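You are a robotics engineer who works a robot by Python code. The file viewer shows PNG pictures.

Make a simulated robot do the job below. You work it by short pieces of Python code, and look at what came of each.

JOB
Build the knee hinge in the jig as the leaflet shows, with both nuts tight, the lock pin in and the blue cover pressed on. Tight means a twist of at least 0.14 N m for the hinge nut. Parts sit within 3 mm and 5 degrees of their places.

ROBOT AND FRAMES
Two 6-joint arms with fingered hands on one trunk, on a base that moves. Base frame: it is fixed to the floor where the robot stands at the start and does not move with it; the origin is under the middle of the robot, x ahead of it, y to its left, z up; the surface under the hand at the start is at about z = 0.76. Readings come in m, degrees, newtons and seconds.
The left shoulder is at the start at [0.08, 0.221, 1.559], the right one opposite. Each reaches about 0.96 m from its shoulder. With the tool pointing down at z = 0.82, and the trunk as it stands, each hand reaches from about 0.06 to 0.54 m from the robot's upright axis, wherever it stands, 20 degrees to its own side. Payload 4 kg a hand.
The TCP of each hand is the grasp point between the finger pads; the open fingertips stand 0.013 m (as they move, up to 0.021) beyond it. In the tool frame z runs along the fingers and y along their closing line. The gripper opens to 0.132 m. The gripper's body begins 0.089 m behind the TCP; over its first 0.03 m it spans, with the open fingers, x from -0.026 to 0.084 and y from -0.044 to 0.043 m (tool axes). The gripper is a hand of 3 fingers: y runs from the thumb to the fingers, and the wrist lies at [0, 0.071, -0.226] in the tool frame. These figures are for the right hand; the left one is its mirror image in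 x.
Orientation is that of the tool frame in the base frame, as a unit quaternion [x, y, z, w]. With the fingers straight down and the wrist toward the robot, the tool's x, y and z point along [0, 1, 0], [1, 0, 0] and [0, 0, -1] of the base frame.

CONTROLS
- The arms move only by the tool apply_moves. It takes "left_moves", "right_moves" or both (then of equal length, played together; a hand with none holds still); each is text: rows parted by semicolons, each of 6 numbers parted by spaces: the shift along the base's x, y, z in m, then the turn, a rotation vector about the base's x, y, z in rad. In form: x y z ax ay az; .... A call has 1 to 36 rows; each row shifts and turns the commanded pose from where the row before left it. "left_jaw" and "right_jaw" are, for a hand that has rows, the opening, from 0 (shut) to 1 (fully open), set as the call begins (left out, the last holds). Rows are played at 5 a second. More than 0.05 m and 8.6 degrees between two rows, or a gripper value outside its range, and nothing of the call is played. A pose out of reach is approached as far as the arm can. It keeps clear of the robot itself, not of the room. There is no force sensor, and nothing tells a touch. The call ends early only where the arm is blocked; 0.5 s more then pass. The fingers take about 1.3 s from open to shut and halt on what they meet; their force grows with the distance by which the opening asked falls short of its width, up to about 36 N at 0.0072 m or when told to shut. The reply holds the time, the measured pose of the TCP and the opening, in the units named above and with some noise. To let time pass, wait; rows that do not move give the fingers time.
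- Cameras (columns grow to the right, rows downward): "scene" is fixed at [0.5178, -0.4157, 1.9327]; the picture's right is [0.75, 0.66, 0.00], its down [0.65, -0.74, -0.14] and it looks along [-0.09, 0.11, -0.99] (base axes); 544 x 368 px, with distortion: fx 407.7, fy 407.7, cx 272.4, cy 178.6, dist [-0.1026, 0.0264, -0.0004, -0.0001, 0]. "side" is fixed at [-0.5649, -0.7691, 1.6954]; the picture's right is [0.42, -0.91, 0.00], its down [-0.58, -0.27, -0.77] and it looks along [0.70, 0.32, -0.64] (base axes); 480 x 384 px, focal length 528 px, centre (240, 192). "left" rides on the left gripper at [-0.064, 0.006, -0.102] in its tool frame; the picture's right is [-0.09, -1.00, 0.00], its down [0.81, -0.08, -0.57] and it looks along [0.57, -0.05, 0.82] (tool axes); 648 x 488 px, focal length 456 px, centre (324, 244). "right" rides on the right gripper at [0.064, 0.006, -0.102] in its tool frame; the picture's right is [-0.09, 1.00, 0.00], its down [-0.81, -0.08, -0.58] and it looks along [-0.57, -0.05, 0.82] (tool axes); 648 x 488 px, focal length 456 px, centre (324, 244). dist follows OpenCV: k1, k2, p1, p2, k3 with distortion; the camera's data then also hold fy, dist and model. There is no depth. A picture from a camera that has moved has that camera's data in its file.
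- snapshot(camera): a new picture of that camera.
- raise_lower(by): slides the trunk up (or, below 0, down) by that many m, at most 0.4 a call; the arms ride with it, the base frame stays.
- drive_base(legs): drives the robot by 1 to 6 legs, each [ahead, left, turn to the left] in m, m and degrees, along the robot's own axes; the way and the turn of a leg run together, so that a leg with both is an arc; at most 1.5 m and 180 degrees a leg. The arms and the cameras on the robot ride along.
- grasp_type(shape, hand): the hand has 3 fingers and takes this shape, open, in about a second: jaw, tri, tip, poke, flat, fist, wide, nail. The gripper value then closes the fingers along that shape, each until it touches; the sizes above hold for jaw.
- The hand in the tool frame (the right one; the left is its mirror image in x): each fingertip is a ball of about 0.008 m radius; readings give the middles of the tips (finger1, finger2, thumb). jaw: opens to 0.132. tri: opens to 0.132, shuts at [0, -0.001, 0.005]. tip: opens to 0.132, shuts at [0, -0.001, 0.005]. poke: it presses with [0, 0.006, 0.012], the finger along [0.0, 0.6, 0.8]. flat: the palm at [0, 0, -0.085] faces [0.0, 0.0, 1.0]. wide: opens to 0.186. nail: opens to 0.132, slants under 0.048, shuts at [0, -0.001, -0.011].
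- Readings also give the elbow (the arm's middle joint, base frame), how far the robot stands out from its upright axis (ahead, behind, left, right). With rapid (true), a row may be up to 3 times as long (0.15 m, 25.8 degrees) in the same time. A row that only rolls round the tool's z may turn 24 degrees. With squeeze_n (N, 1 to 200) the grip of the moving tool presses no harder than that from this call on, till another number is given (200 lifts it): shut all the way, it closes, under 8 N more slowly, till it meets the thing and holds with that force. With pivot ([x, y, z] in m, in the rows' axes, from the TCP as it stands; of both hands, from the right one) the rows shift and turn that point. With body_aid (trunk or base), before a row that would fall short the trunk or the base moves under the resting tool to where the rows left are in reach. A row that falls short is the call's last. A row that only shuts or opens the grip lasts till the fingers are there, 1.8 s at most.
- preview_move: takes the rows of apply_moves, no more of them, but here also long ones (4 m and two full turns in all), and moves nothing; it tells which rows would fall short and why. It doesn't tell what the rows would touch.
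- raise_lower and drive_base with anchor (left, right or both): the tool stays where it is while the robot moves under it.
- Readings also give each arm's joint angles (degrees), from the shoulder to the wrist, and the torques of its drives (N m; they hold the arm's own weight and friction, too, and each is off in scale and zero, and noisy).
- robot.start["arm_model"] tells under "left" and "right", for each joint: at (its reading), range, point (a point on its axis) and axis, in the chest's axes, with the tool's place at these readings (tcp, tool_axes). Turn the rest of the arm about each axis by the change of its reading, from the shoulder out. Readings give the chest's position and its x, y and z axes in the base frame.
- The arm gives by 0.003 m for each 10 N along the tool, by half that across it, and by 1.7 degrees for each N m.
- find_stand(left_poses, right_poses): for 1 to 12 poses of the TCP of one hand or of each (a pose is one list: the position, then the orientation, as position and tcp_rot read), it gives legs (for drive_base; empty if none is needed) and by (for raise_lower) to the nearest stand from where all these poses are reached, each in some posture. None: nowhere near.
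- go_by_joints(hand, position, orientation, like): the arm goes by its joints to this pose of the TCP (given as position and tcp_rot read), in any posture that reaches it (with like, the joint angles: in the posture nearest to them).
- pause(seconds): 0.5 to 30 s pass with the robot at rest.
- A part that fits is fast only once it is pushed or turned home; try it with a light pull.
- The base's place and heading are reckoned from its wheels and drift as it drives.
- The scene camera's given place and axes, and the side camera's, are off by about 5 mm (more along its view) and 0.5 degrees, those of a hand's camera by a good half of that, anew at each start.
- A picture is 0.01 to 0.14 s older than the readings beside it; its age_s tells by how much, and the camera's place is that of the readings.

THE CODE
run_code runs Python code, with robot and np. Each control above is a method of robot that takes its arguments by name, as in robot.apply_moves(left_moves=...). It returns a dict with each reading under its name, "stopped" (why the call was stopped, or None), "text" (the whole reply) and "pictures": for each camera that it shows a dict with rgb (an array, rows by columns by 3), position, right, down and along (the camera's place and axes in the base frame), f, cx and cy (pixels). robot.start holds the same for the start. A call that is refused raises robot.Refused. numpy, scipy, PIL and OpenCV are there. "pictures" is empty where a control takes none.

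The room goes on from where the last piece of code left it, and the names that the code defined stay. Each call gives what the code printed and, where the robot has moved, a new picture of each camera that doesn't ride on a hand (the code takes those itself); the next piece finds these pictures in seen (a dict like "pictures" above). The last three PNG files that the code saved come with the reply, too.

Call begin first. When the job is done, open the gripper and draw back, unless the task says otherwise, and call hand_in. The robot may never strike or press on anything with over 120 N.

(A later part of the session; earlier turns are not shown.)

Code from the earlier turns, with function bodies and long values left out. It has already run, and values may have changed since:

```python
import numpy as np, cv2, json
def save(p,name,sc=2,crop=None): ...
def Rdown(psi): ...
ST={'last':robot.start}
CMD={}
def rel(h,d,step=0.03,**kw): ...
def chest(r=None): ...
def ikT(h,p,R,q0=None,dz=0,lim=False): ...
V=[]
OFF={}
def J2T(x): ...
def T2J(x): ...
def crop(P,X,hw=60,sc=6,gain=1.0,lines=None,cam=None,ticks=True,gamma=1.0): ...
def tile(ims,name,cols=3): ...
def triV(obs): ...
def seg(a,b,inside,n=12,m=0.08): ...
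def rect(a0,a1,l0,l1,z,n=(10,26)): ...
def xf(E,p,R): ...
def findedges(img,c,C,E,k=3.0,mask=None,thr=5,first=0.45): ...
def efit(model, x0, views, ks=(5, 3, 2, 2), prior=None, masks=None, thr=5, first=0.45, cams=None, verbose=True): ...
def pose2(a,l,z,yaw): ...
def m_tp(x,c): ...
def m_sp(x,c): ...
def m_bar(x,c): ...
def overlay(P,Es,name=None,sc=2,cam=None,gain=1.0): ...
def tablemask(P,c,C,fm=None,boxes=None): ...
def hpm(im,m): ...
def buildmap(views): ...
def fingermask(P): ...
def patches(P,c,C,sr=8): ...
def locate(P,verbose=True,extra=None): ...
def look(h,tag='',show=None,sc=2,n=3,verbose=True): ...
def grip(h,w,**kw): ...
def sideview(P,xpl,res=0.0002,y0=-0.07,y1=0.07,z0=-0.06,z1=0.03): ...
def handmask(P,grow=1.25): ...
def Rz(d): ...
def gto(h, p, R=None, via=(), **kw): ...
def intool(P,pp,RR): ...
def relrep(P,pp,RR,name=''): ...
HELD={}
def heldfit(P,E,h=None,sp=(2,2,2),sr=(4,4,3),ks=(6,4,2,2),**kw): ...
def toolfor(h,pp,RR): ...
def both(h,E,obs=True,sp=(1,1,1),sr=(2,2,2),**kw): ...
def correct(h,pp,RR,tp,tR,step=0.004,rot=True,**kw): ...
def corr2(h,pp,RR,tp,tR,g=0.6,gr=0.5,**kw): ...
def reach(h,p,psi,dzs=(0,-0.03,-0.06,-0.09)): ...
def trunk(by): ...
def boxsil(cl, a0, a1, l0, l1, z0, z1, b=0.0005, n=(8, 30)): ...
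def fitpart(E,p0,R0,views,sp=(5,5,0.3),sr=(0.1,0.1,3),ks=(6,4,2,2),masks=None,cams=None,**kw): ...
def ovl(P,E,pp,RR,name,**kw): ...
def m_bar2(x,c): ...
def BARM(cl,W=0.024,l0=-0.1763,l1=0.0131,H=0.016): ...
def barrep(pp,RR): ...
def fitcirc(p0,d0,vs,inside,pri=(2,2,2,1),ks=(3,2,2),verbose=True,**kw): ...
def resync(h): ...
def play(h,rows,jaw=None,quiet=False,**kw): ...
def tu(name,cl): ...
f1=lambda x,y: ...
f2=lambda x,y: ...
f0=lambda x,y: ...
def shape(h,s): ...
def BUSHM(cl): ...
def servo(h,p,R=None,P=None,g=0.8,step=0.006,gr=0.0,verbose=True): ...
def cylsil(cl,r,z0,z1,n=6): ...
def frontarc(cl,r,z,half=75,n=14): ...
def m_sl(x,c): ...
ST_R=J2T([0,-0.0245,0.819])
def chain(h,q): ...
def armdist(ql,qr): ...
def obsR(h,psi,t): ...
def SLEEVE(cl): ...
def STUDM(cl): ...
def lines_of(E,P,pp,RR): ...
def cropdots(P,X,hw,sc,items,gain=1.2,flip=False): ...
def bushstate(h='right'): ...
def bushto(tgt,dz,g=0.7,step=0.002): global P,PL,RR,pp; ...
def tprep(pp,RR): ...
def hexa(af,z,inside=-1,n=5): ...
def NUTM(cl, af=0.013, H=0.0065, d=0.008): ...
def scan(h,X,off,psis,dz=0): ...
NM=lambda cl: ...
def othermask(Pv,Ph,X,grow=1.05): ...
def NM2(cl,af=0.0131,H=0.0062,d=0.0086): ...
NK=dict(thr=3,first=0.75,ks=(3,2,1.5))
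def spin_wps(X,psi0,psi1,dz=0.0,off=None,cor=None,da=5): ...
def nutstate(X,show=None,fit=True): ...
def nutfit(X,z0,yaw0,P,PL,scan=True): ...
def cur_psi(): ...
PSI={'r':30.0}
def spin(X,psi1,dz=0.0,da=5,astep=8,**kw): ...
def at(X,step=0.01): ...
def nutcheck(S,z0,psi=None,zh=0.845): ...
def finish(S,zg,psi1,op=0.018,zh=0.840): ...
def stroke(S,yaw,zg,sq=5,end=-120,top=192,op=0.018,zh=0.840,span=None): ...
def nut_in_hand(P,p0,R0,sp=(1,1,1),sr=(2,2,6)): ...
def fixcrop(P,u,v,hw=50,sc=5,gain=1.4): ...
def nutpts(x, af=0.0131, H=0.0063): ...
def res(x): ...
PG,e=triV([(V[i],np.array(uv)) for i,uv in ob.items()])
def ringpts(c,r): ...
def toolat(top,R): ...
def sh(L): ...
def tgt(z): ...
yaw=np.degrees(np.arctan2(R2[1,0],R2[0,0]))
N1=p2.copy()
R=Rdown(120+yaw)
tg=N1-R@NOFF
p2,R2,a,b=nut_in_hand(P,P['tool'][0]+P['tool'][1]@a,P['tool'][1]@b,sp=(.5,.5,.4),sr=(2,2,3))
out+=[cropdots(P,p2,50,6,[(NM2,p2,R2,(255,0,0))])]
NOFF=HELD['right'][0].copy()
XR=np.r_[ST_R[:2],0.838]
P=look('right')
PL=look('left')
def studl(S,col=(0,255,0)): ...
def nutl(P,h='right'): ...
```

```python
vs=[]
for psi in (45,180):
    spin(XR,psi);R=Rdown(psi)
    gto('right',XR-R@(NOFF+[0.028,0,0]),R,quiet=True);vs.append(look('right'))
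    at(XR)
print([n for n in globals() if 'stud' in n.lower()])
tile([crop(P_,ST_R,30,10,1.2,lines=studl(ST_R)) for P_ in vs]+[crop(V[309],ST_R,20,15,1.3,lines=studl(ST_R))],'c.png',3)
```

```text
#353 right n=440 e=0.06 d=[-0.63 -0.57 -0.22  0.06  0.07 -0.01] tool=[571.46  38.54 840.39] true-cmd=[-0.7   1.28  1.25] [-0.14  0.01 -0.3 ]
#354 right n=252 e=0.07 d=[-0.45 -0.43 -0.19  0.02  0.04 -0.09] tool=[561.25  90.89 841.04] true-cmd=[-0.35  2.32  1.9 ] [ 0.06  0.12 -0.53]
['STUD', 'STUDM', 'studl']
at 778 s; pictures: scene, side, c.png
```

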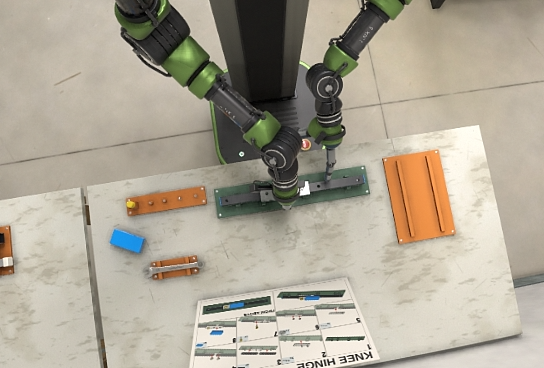

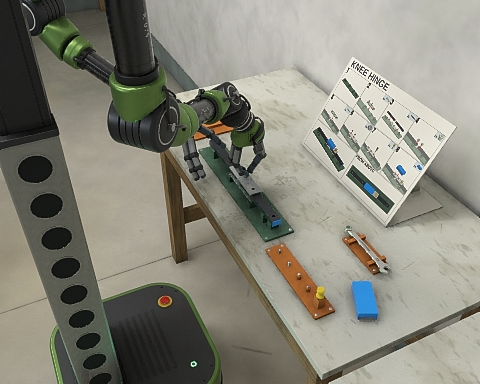

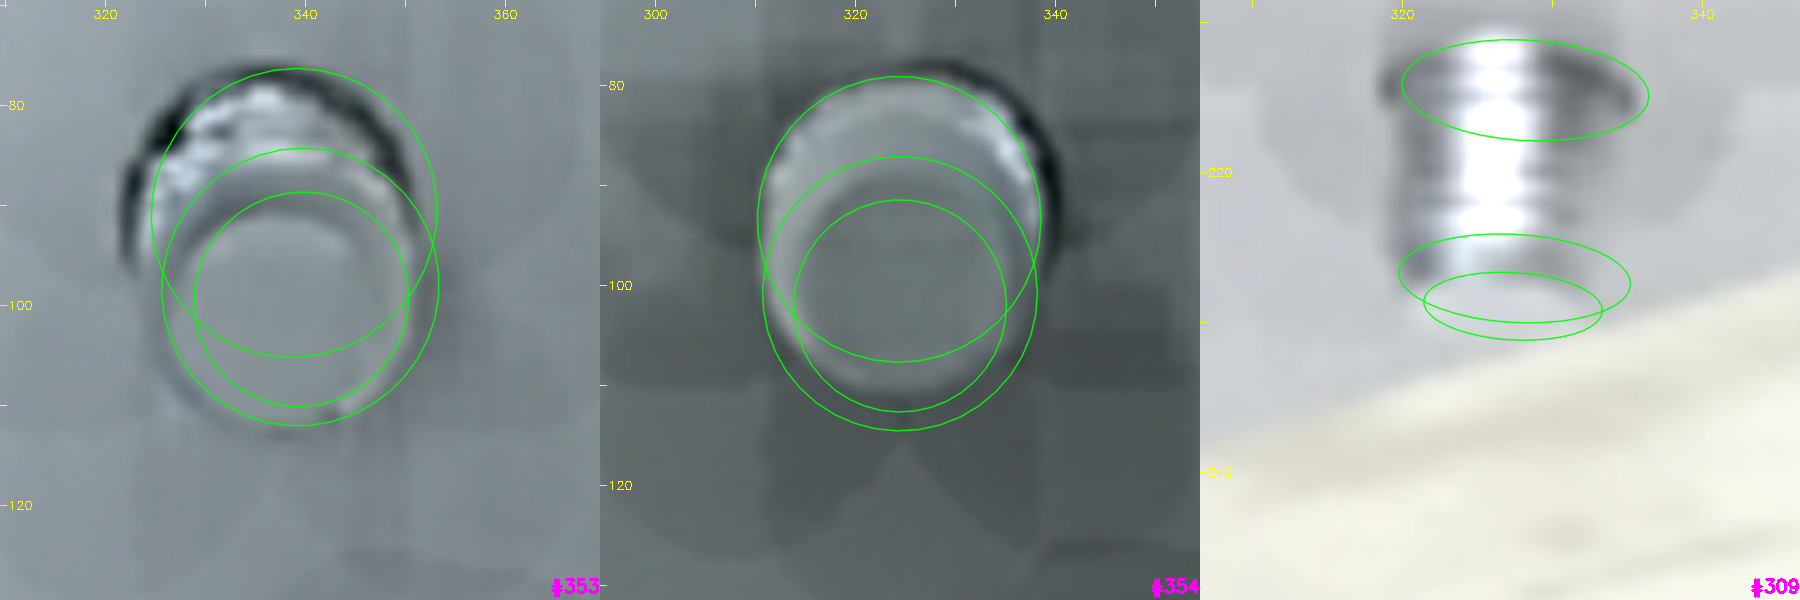

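```python
S,e=triV([(V[353],np.array([337.3,100.3])),(V[354],np.array([324.2,100.2])),(V[309],np.array([326.2,228.8]))]);print((T2J(S)*1e3).round(2),e)
SR=np.r_[S[:2],0.819]
P=look('right')
pp,RR,a,b=nut_in_hand(P,P['tool'][0]+P['tool'][1]@HELD['right'][0],P['tool'][1]@HELD['right'][1],sp=(.4,.4,.3),sr=(1.5,1.5,3))
PL=look('left',verbose=False)
tile([cropdots(P,pp,50,6,[(NM2,pp,RR,(255,0,0))],gain=1.5),cropdots(PL,pp,30,10,[(NM2,pp,RR,(255,0,0))],gain=1.4,flip=True)],'c.png',2)
print(b)
```

```text
[ -0.17 -25.09 818.83] [0.6 0.7 0.1]
#355 right n=259 e=0.07 d=[-0.5   0.14 -0.32  0.01  0.05  0.01] tool=[561.48  62.28 840.97] true-cmd=[-0.12  1.71  1.83] [ 0.21  0.12 -0.53]
n 7 med px 0.16 inl 1.0 x [ 0.09  0.25  0.13  0.31 -0.64 -0.5 ] sd [0.07 0.18 0.27 1.18 1.38 2.33]
nut [556.21  62.75 837.68] in tool [-0.41  5.26  3.31] axis [-0.027  0.02   0.999] yaw 55.2
[[-0.8264 -0.5626 -0.023 ]
 [-0.5631  0.8259  0.029 ]
 [ 0.0027  0.0369 -0.9993]]
at 778 s; pictures: c.png
```

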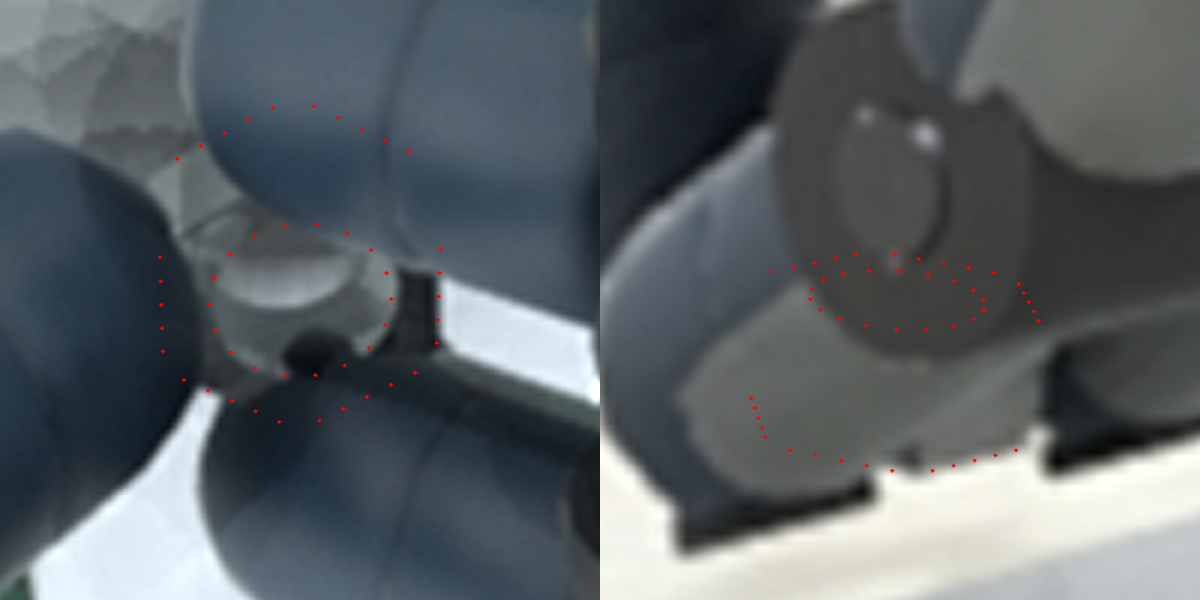

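```python
NOFF=np.array([-0.00035,0.0053,0.00335]);HELD['right']=(NOFF.copy(),b)
OFF['right']=np.array([-0.0003,0.0017,0.0018])
R=Rdown(180);out=[]
for z,st in ((0.8290,0.004),(0.8262,0.002),(0.8246,0.001),(0.8232,0.001)):
    P=servo('right',np.r_[SR[:2],z]-R@NOFF,R,P,step=st,gr=0.7 if z>0.828 else 0);out.append(fixcrop(P,338,215,45,5,1.5))
tile(out,'c.png',4);print(P['tips'])
```

```text
servo err [-0.1  -0.73  0.32] [ 0.14  0.18 -0.02] n 212 true-cmd [-0.    1.07  2.15]
  servo err [0.14 0.05 0.3 ] [ 0.15  0.19 -0.01] n 210 true-cmd [0.16 1.28 2.45]
  servo err [-0.28 -0.45  0.36] [ 0.18  0.19 -0.04] n 202 true-cmd [-0.15  0.81  2.8 ]
  servo err [-0.36 -0.06 -0.62] [ 0.12  0.23 -0.04] n 191 true-cmd [-0.45  0.84  2.18]
[[ 0.0112  0.0084  0.005 ]
 [-0.0119  0.0069  0.0043]
 [ 0.0002 -0.0089  0.0034]]
at 781 s; pictures: scene, side, c.png
```

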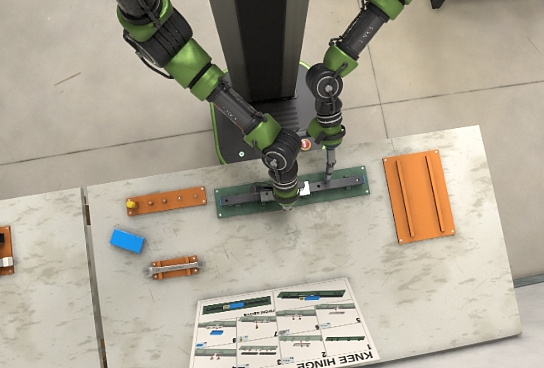

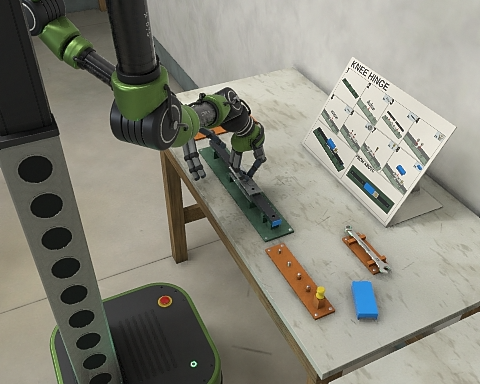

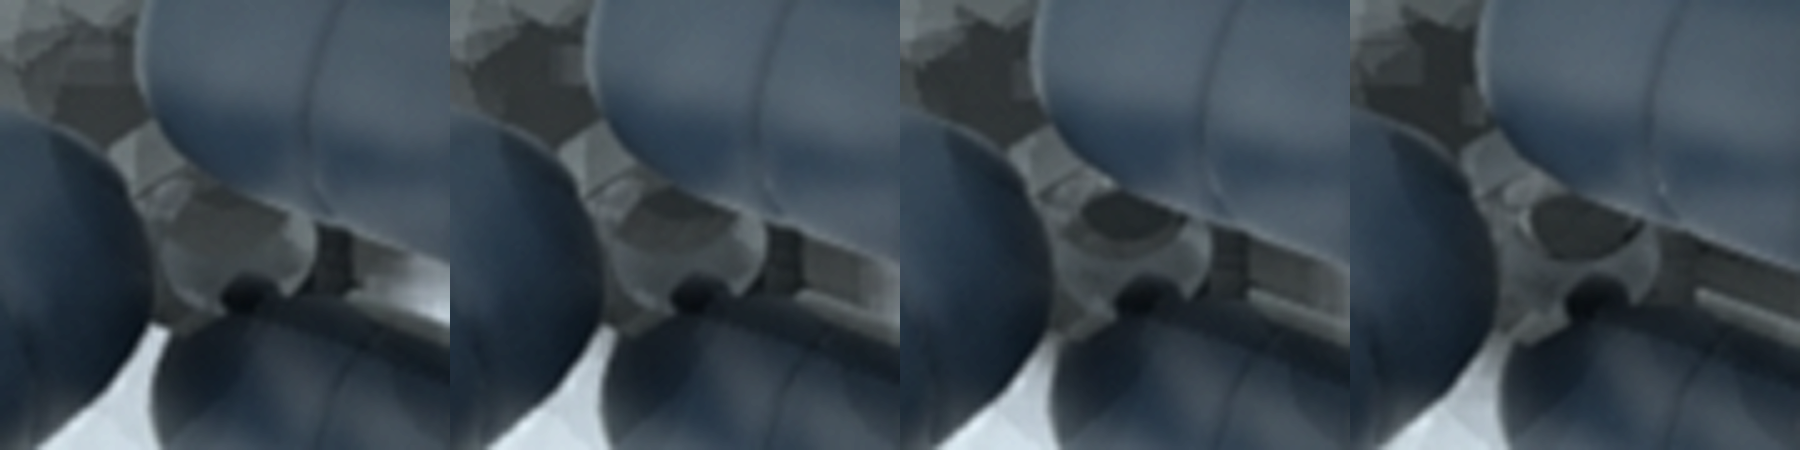

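```python
OFF['right']=np.array([-0.0003,0.0013,0.0022])
Xg=np.r_[SR[:2],0.8228]
for ps in (120,40,-40):
    spin(Xg,ps);P=look('right',verbose=False);print(ps,((P['tool'][0]+P['tool'][1]@NOFF-Xg)*1e3).round(2),P['tips'][:,1])
ims=finish(SR,0.8228,-120)
p2,y,im2=nutcheck(SR,0.8222,psi=-60)
tile(ims+im2,'c.png',2)
```

```text
120 [ 0.03 -0.07 -0.2 ] [ 0.0084  0.0069 -0.0089]
40 [-0.26 -0.66 -0.05] [ 0.0086  0.0073 -0.0085]
-40 [-0.61 -0.19 -0.47] [ 0.0086  0.0073 -0.0081]
end err [ 0.12  0.11 -0.63] w 0.0023 psi -120.39 cmd -120 None tips y [ 0.0081  0.0073 -0.0096]
r t=797.1 p=[0.5588 0.0663 0.8254] yaw=-120.2 z=[ 0.002 -0.002 -1.   ] err_mm=[-1.7  0.1  1.5] err_deg=[-0.1 -0.1 -0.2] w=0.0200 q=[-30  -6   0  77  30 -39 132] ch=1.573 stop=None
  tips [[0.0121, 0.0169, 0.0052], [-0.0117, 0.0174, 0.0046], [-0.0005, -0.0171, 0.0043]]
spring back 0.06 tq -0.02 0.03
nut top [  0.03 -25.36 822.47] yaw 4.7 score 38.1
at 801 s; pictures: scene, side, c.png
```

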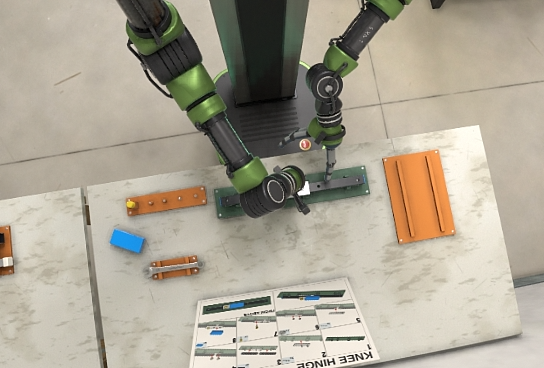

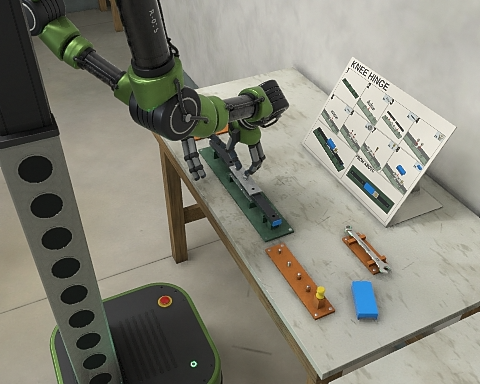

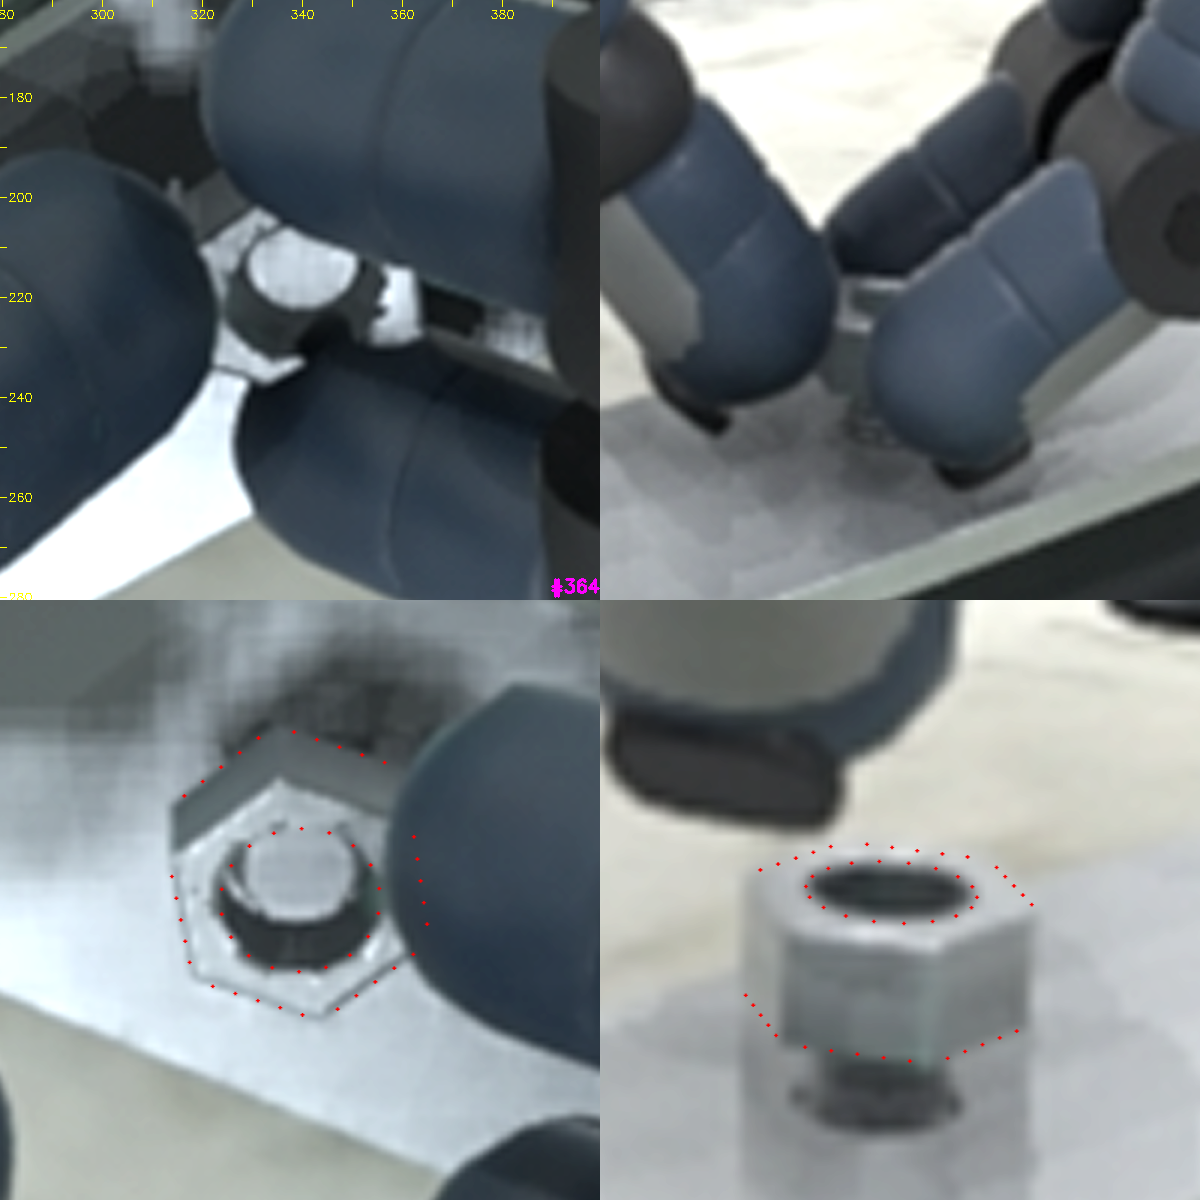

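```python
NOFF=np.array([-0.0001,0.004,0.0032]);SR=np.r_[J2T([0,-0.0253,0])[:2],0.819]
out=[]
for zg in (0.8230,0.8228,0.8226):
    ims=stroke(SR,y,zg,top=192)
    zp=p2[2];p2,y,im2=nutcheck(SR,p2[2]-0.001,psi=-60);print('sank',round((zp-p2[2])*1e3,2))
    out+=[ims[1]]+im2
    if zp-p2[2]<0.0005: break
tile([cv2.resize(i,None,fx=.7,fy=.7) for i in out],'c.png',3)
```

```text
psi0 184.7 down err [-0.62  0.57 -0.33]
r t=815.3 p=[0.5606 0.0639 0.8265] yaw=-175.7 z=[ 0.002 -0.001 -1.   ] err_mm=[-1.2  2.   2.5] err_deg=[-0.  -0.1 -0.4] w=0.0035 q=[ -41   -5    0   77  -34  -43 -124] ch=1.573 stop=None
  tips [[0.012, 0.0098, 0.005], [-0.0128, 0.0089, 0.0046], [-0.0001, -0.0111, 0.0032]]
end err [-0.08  0.61 -0.44] w 0.0031 psi -120.16 cmd -120 None tips y [ 0.0095  0.0093 -0.0107]
r t=830.6 p=[0.5594 0.0668 0.8268] yaw=-120.2 z=[ 0.    -0.002 -1.   ] err_mm=[-0.4  1.8  2.8] err_deg=[-0.1 -0.  -0.2] w=0.0189 q=[-30  -6   0  77  30 -40 132] ch=1.573 stop=None
  tips [[0.012, 0.0183, 0.0053], [-0.0122, 0.0168, 0.0045], [-0.0004, -0.0177, 0.0032]]
spring back 0.03 tq 0.13 -0.03
nut top [  0.38 -25.1  821.46] yaw 3.5 score 41.1
sank 1.01
psi0 183.5 down err [-0.43  0.16  0.61]
r t=849.2 p=[0.5601 0.0636 0.8252] yaw=-176.6 z=[-0.002  0.005 -1.   ] err_mm=[-1.7  1.8  1.4] err_deg=[ 0.3  0.1 -0.1] w=0.0036 q=[ -41   -5    0   77  -34  -43 -123] ch=1.573 stop=None
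  tips [[0.0117, 0.0078, 0.0053], [-0.0122, 0.0094, 0.0049], [0.0006, -0.0108, 0.0036]]
end err [-0.18  0.27 -0.  ] w 0.0028 psi -119.87 cmd -120 None tips y [ 0.0078  0.0094 -0.0098]
r t=864.6 p=[0.5585 0.0665 0.8265] yaw=-120.0 z=[-0.004 -0.    -1.   ] err_mm=[-1.3  1.4  2.7] err_deg=[-0.   0.2  0. ] w=0.0185 q=[-30  -6   0  77  31 -40 131] ch=1.574 stop=None
  tips [[0.0121, 0.0176, 0.0062], [-0.0128, 0.0172, 0.0056], [-0.0003, -0.0174, 0.0033]]
spring back -0.04 tq 0.16 0.01
nut top [ -0.15 -25.16 820.31] yaw 5.3 score 41.1
sank 1.15
psi0 185.3 down err [ 0.21  0.21 -0.05]
r t=883.3 p=[0.5611 0.0636 0.8255] yaw=-174.5 z=[ 0.003  0.007 -1.   ] err_mm=[-0.7  1.7  1.9] err_deg=[ 0.4 -0.2  0.2] w=0.0018 q=[ -41   -6    0   77  -34  -42 -125] ch=1.574 stop=None
  tips [[0.0125, 0.0088, 0.0046], [-0.0119, 0.0104, 0.0052], [0.0, -0.009, 0.0044]]
end err [0.49 1.   1.89] w 0.0013 psi -119.34 cmd -120 None tips y [ 0.006   0.0085 -0.0047]
r t=898.4 p=[0.5596 0.067  0.8256] yaw=-119.1 z=[-0.002  0.002 -1.   ] err_mm=[-0.3  1.9  2. ] err_deg=[0.1 0.1 0.9] w=0.0185 q=[-29  -6   0  77  32 -40 130] ch=1.574 stop=None
  tips [[0.0112, 0.0165, 0.0047], [-0.0123, 0.0168, 0.0041], [-0.0003, -0.0184, 0.0042]]
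spring back 0.18 tq -0.01 0.02
nut top [  0.1  -25.23 819.37] yaw 16.3 score 37.8
sank 0.94
at 902 s; pictures: scene, side, c.png
```

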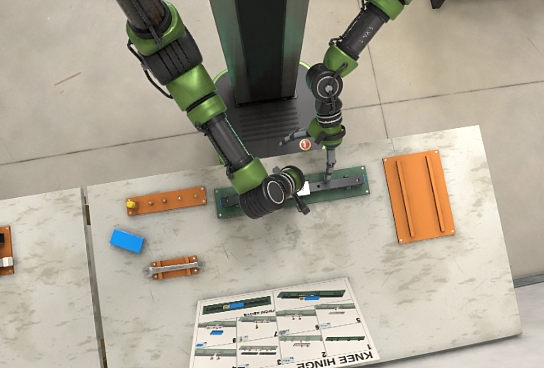

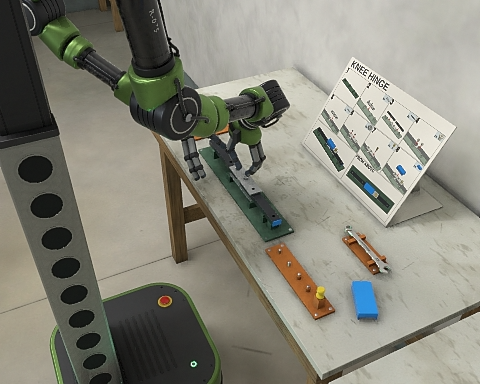

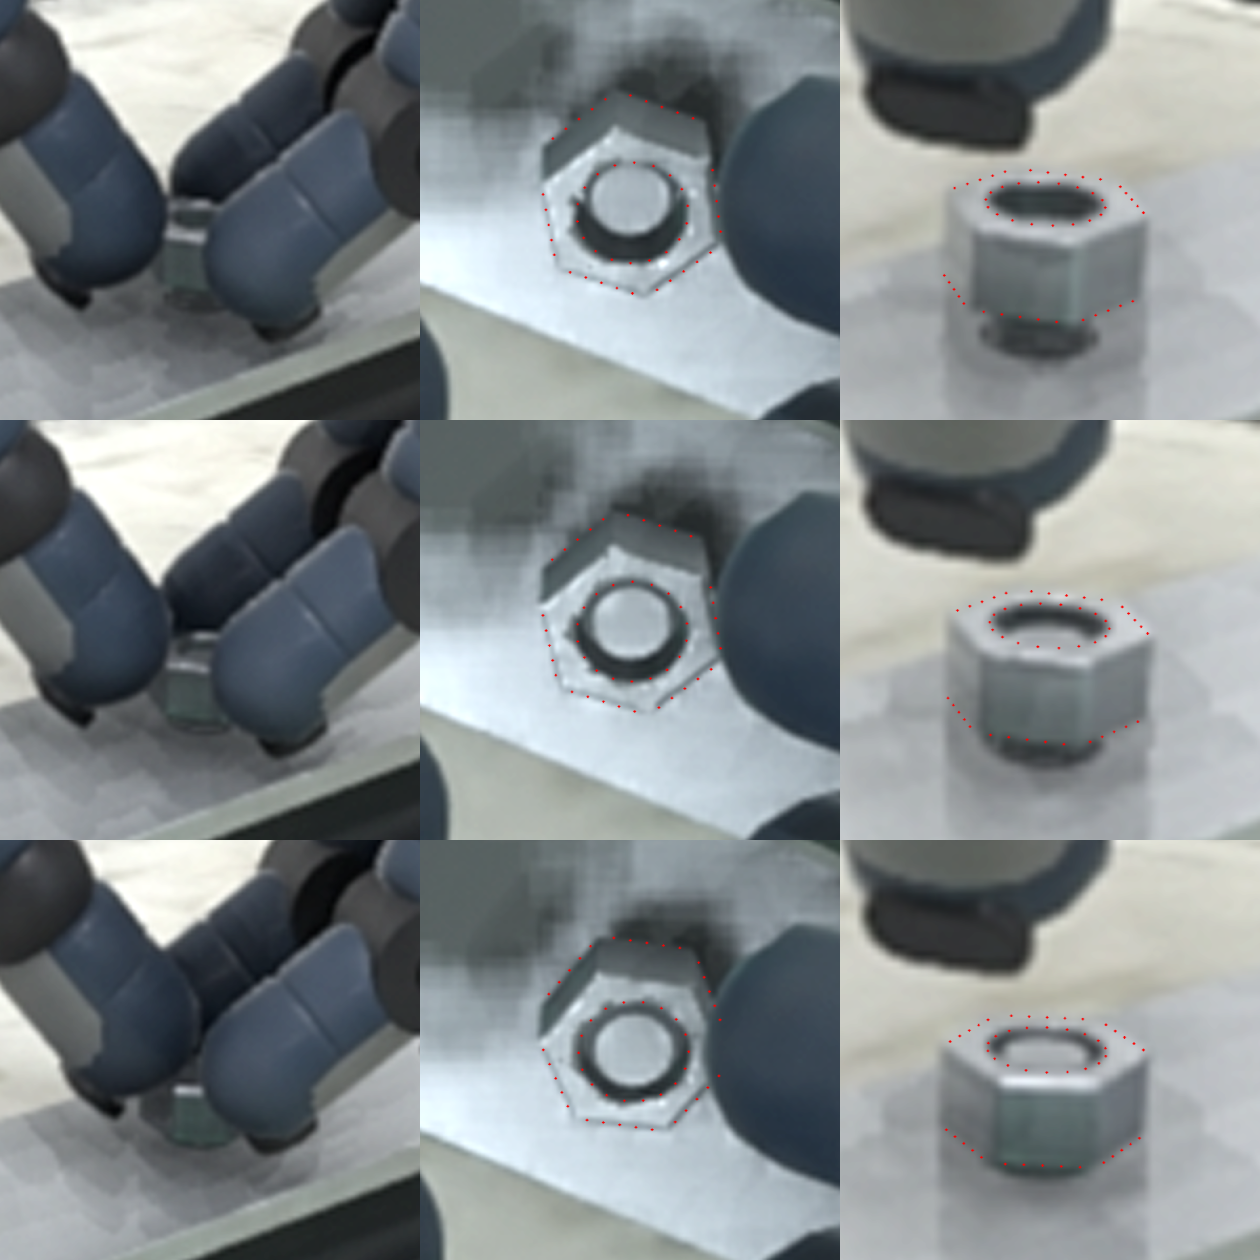

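```python
NOFF=np.array([0.0001,0.0034,0.0032])
out=[]
for zg in (0.8218,0.8216):
    ims=stroke(SR,y,zg,top=197,sq=4)
    zp=p2[2];p2,y,im2=nutcheck(SR,p2[2]-0.001,psi=-60);print('sank',round((zp-p2[2])*1e3,2))
    out+=[ims[1]]+im2
tile([cv2.resize(i,None,fx=.8,fy=.8) for i in out],'c.png',3)
```

```text
psi0 196.3 down err [-0.28  0.11  0.14]
r t=917.5 p=[0.559  0.0637 0.8254] yaw=-162.8 z=[-0.004 -0.001 -1.   ] err_mm=[-2.   1.1  2.6] err_deg=[-0.   0.3  0.8] w=0.0062 q=[ -38   -6    0   78  -23  -36 -144] ch=1.574 stop=None
  tips [[0.012, 0.0076, 0.0046], [-0.012, 0.0082, 0.0052], [-0.0002, -0.0123, 0.0034]]
end err [-0.43 -0.47  0.82] w 0.0036 psi -119.32 cmd -120 None tips y [ 0.004   0.0071 -0.0102]
r t=932.9 p=[0.5588 0.0666 0.8249] yaw=-119.1 z=[-0.     0.004 -1.   ] err_mm=[-0.5  2.   2.1] err_deg=[0.2 0.  0.9] w=0.0175 q=[-29  -6   0  77  32 -40 130] ch=1.573 stop=None
  tips [[0.0119, 0.0179, 0.0042], [-0.012, 0.0166, 0.005], [-0.0006, -0.0179, 0.0044]]
spring back 0.12 tq 0.04 -0.05
nut top [ -0.11 -25.34 818.37] yaw 24.0 score 44.7
sank 1.0
psi0 144.0 down err [ 0.09 -0.88  0.81]
r t=948.9 p=[0.5602 0.0608 0.826 ] yaw=145.1 z=[-0.001  0.001 -1.   ] err_mm=[-0.4  1.1  3.4] err_deg=[0.1 0.1 1. ] w=0.0004 q=[-45   1   0  70 -43 -69 -85] ch=1.573 stop=None
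  tips [[0.0118, 0.0093, 0.0049], [-0.0122, 0.0067, 0.0048], [0.0002, -0.0089, 0.0042]]
end err [0.31 0.99 1.97] w 0.0 psi -118.9 cmd -120 None tips y [ 0.0067  0.0044 -0.0051]
r t=962.3 p=[0.5589 0.0655 0.8253] yaw=-118.9 z=[-0.006  0.001 -1.   ] err_mm=[-0.5  0.8  2.7] err_deg=[0.1 0.4 1.1] w=0.0185 q=[-29  -6   0  77  32 -41 129] ch=1.573 stop=None
  tips [[0.012, 0.0167, 0.005], [-0.012, 0.0168, 0.0054], [0.0, -0.0187, 0.0046]]
spring back -0.01 tq 0.04 -0.04
nut top [ -0.12 -25.31 817.58] yaw 37.4 score 40.6
sank 0.79
at 966 s; pictures: scene, side, c.png
```

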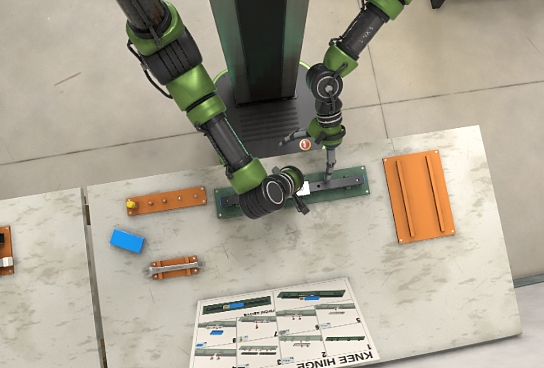

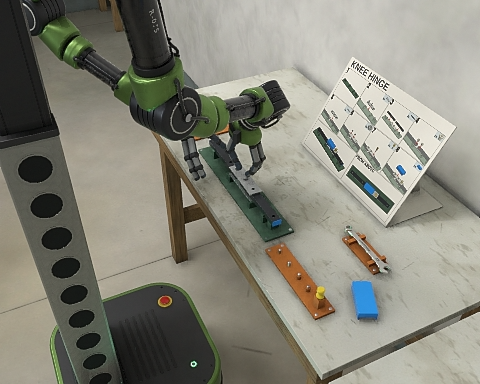

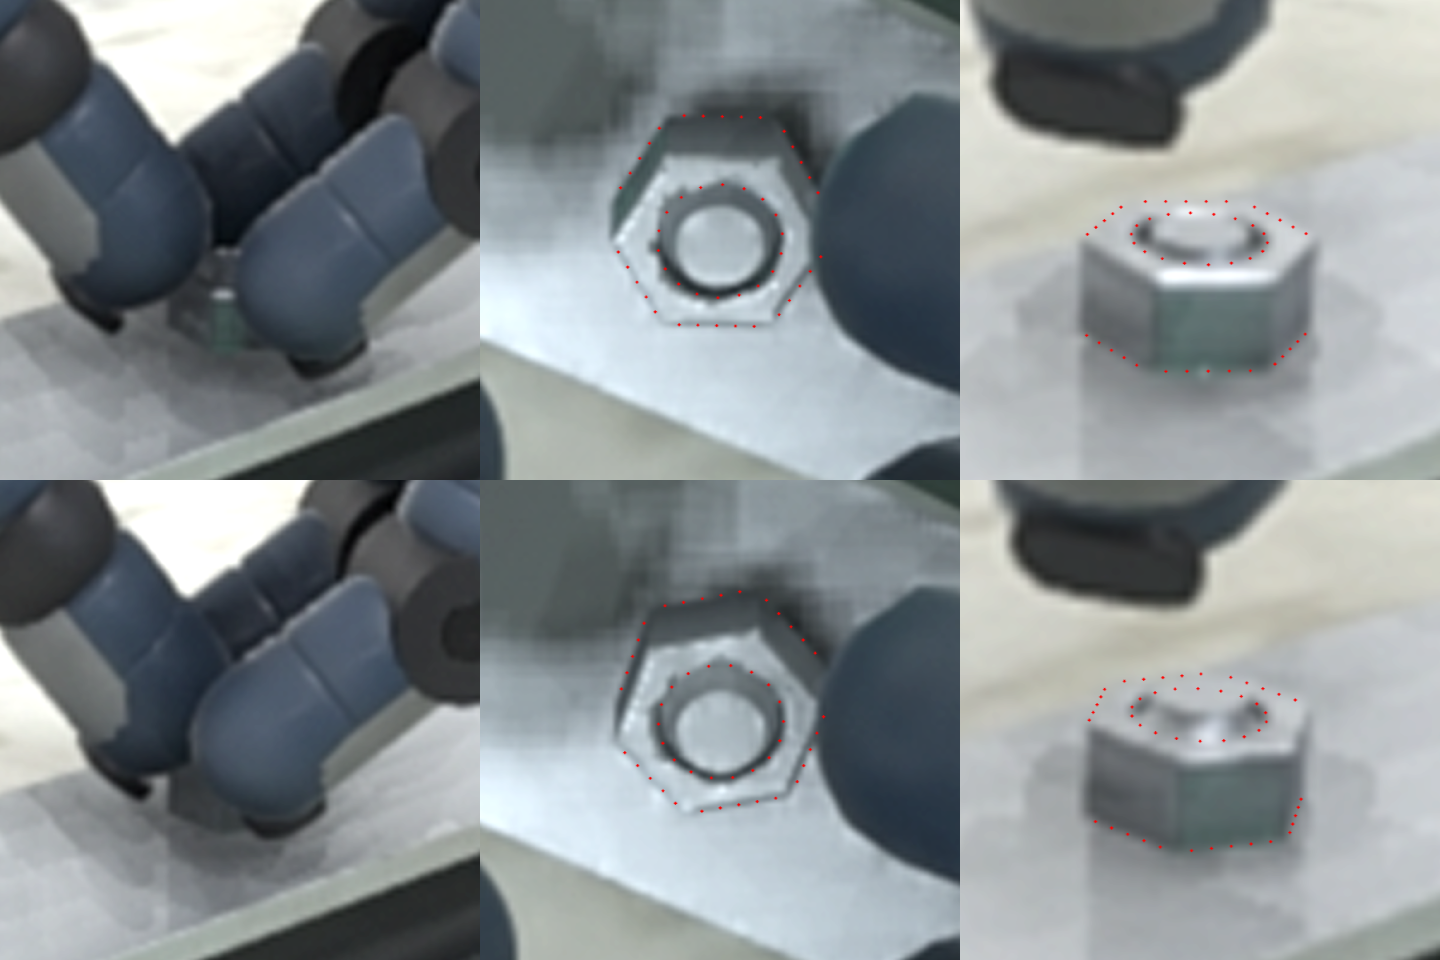

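```python
print(robot.start['arm_model']['right']['range'], chest())
NR=p2.copy();yR=y
for psi in (0,90,-90,150,-150):
    reach('right',[0.718,-0.25,0.795],psi if psi else 1,dzs=(0,-0.04,-0.08,-0.12))
```

```text
[[-107.0, 107.0], [-66.0, 124.0], [0.0, 0.0], [2.0, 147.0], [-164.0, 164.0], [-115.0, 115.0], [-172.0, 172.0]] (array([0.1723, 0.072 , 1.5729]), array([[ 1.    ,  0.001 ,  0.0011],
       [-0.001 ,  1.    ,  0.0005],
       [-0.0011, -0.0005,  1.    ]]))
right [ 0.718 -0.25   0.795] 1 dz 0 [ 10.  35.   0.  20.  -7. -95.  -9.] FAIL
right [ 0.718 -0.25   0.795] 1 dz -0.04 [ 10.  42.   0.  10.  -7. -92.  -9.] FAIL
right [ 0.718 -0.25   0.795] 1 dz -0.08 [ 10.  45.   0.   9.  -7. -94.  -9.] FAIL
right [ 0.718 -0.25   0.795] 1 dz -0.12 [  10.   33.    0.   39.   -8. -112.  -12.] 
right [ 0.718 -0.25   0.795] 90 dz 0 [  4.  26.   0.  29. -45. -62. -70.] FAIL
right [ 0.718 -0.25   0.795] 90 dz -0.04 [  4.  23.   0.  42. -44. -68. -75.] 
right [ 0.718 -0.25   0.795] 90 dz -0.08 [  4.  18.   0.  56. -41. -76. -83.] 
right [ 0.718 -0.25   0.795] 90 dz -0.12 [  4.  16.   0.  67. -40. -82. -88.] 
right [ 0.718 -0.25   0.795] -90 dz 0 [ 20.  33.   0.  20.  38. -73.  52.] FAIL
right [ 0.718 -0.25   0.795] -90 dz -0.04 [ 20.  44.   0.   1.  41. -67.  46.] 
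right [ 0.718 -0.25   0.795] -90 dz -0.08 [ 20.  25.   0.  46.  37. -88.  63.] 
right [ 0.718 -0.25   0.795] -90 dz -0.12 [ 20.  21.   0.  59.  37. -95.  68.] 
right [ 0.718 -0.25   0.795] 150 dz 0 [   9.   15.    0.   45.  -32.  -26. -135.] 
right [ 0.718 -0.25   0.795] 150 dz -0.04 [   9.   10.    0.   60.  -24.  -35. -144.] 
right [ 0.718 -0.25   0.795] 150 dz -0.08 [   9.    8.    0.   71.  -20.  -42. -149.] 
right [ 0.718 -0.25   0.795] 150 dz -0.12 [   9.    6.    0.   80.  -18.  -49. -152.] 
right [ 0.718 -0.25   0.795] -150 dz 0 [ 18.  45.   0. -14.  88. -29.  52.] 
right [ 0.718 -0.25   0.795] -150 dz -0.04 [ 18.  14.   0.  55.  40. -48. 109.] 
right [ 0.718 -0.25   0.795] -150 dz -0.08 [ 18.  11.   0.  67.  36. -54. 116.] 
right [ 0.718 -0.25   0.795] -150 dz -0.12 [ 18.   9.   0.  76.  34. -60. 121.]
at 966 s; pictures: none, as the robot has not moved
```

```python
rel('left',[0,0,0.05],quiet=True)
gto('right',[0.575,0.03,0.90],Rdown(-120),via=[([0.558,0.065,0.86],Rdown(-90))],quiet=True)
trunk(-0.04)
q=np.array(ST['last']['right_joint angles'],float)
for L in (-0.05,-0.15,-0.22,-0.25,-0.28):
    q,e=ikT('right',[0.70,L,0.86],Rdown(-150),q)
    q2,e=ikT('right',[0.718,L,0.797],Rdown(-165),q);q2,e=ikT('right',[0.718,L,0.797],Rdown(-180),q2);print(L,q.round(0),q2.round(0),e<1e-3)
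```

```text
trunk 1.5729 1.5357 None
l t=970.9 p=[0.4856 0.1328 0.8643] yaw=-138.1 z=[ 0.379 -0.427 -0.821] err_mm=[ 1.  -2.   2.6] err_deg=[ 0.   0.2 -0.1] w=0.1318 q=[-49 -32   0 103 -55 -53 -48] ch=1.536 stop=None
r t=970.9 p=[0.5751 0.031  0.8604] yaw=-119.0 z=[ 0.  0. -1.] err_mm=[-0.2  2.3  2.6] err_deg=[-0. -0.  1.] w=0.0175 q=[-22 -10   0  94  30 -55 130] ch=1.536 stop=None
-0.05 [ -9.   4.   0.  79.  18. -46. 151.] [-14.  10.   0.  60. -17. -32. 205.] True
-0.15 [  5.   3.   0.  80.  28. -52. 134.] [  0.   8.   0.  63.   0. -31. 180.] True
-0.22 [ 15.   5.   0.  77.  33. -57. 123.] [ 10.   9.   0.  61.  12. -32. 162.] True
-0.25 [ 19.   7.   0.  76.  35. -59. 119.] [ 14.  10.   0.  60.  17. -32. 155.] True
-0.28 [ 23.   8.   0.  73.  36. -61. 115.] [ 18.  12.   0.  58.  21. -33. 148.] True
at 971 s; pictures: scene, side
```

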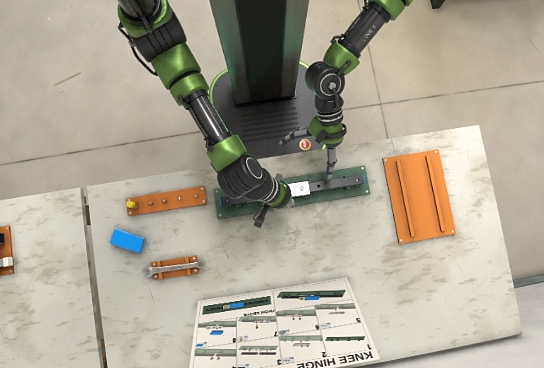

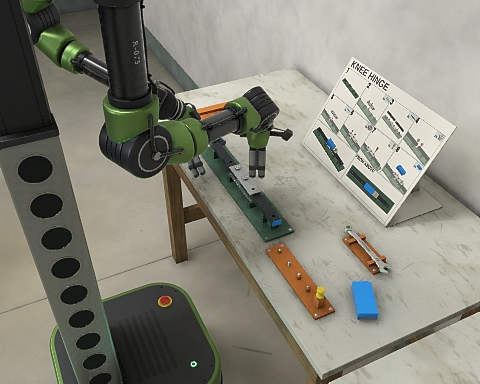

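```python
CMD['right'][1]=Rz(1.1)@CMD['right'][1]
grip('right',0.09,n=1)
sv=[]
gto('right',[0.70,-0.24,0.85],Rdown(-120),via=[([0.64,-0.08,0.865],Rdown(-120))]);sv.append(look('right'))
gto('right',[0.718,-0.25,0.83],Rdown(-180),via=[([0.71,-0.245,0.84],Rdown(-150))]);sv.append(look('right'))
gto('right',[0.718,-0.32,0.83],Rdown(-180));sv.append(look('right'))
for i,P in enumerate(sv): save(P,'s%d.png'%i,2)
```

```text
r t=971.9 p=[0.575  0.0315 0.8603] yaw=-118.8 z=[ 0.  0. -1.] err_mm=[-0.3  2.8  2.5] err_deg=[-0.  -0.   0.1] w=0.0898 q=[-22 -10   0  94  30 -55 130] ch=1.536 stop=None
  tips [[0.0116, 0.0509, 0.0048], [-0.012, 0.0523, 0.0048], [0.0003, -0.054, 0.0042]]
r t=975.2 p=[ 0.6989 -0.2395  0.8496] yaw=-120.0 z=[-0.002  0.002 -1.   ] err_mm=[-1.4  1.8  1.8] err_deg=[0.1 0.1 0. ] w=0.0896 q=[ 20  11   0  69  41 -76  91] ch=1.535 stop=None
#399 right n=411 e=0.08 d=[-0.53 -0.36 -0.1  -0.02  0.05  0.01] tool=[ 699.12 -240.67  849.75] true-cmd=[-1.18  0.63  1.95] [0.13 0.2  0.07]
r t=978.5 p=[ 0.7177 -0.2503  0.8298] yaw=-179.8 z=[ 0.004  0.005 -1.   ] err_mm=[-0.6  1.   2. ] err_deg=[ 0.3 -0.2  0.2] w=0.0896 q=[ 14   7   0  71  15 -39 157] ch=1.535 stop=None
#400 right n=434 e=0.04 d=[ 0.65 -0.56  0.31 -0.   -0.08  0.01] tool=[ 718.7  -250.77  830.33] true-cmd=[0.4  0.53 2.53] [ 0.22 -0.27  0.21]
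r t=979.8 p=[ 0.718  -0.3204  0.8299] yaw=-179.8 z=[ 0.004  0.005 -1.   ] err_mm=[-0.3  0.9  2.1] err_deg=[ 0.3 -0.2  0.2] w=0.0896 q=[ 24  11   0  66  24 -41 143] ch=1.535 stop=None
#401 right n=234 e=0.05 d=[ 0.3  -0.65  0.05  0.02 -0.03  0.01] tool=[ 718.2  -321.24  830.01] true-cmd=[-0.1   0.06  2.21] [ 0.23 -0.28  0.22]
at 980 s; pictures: scene, side, s0.png, s1.png, s2.png
```

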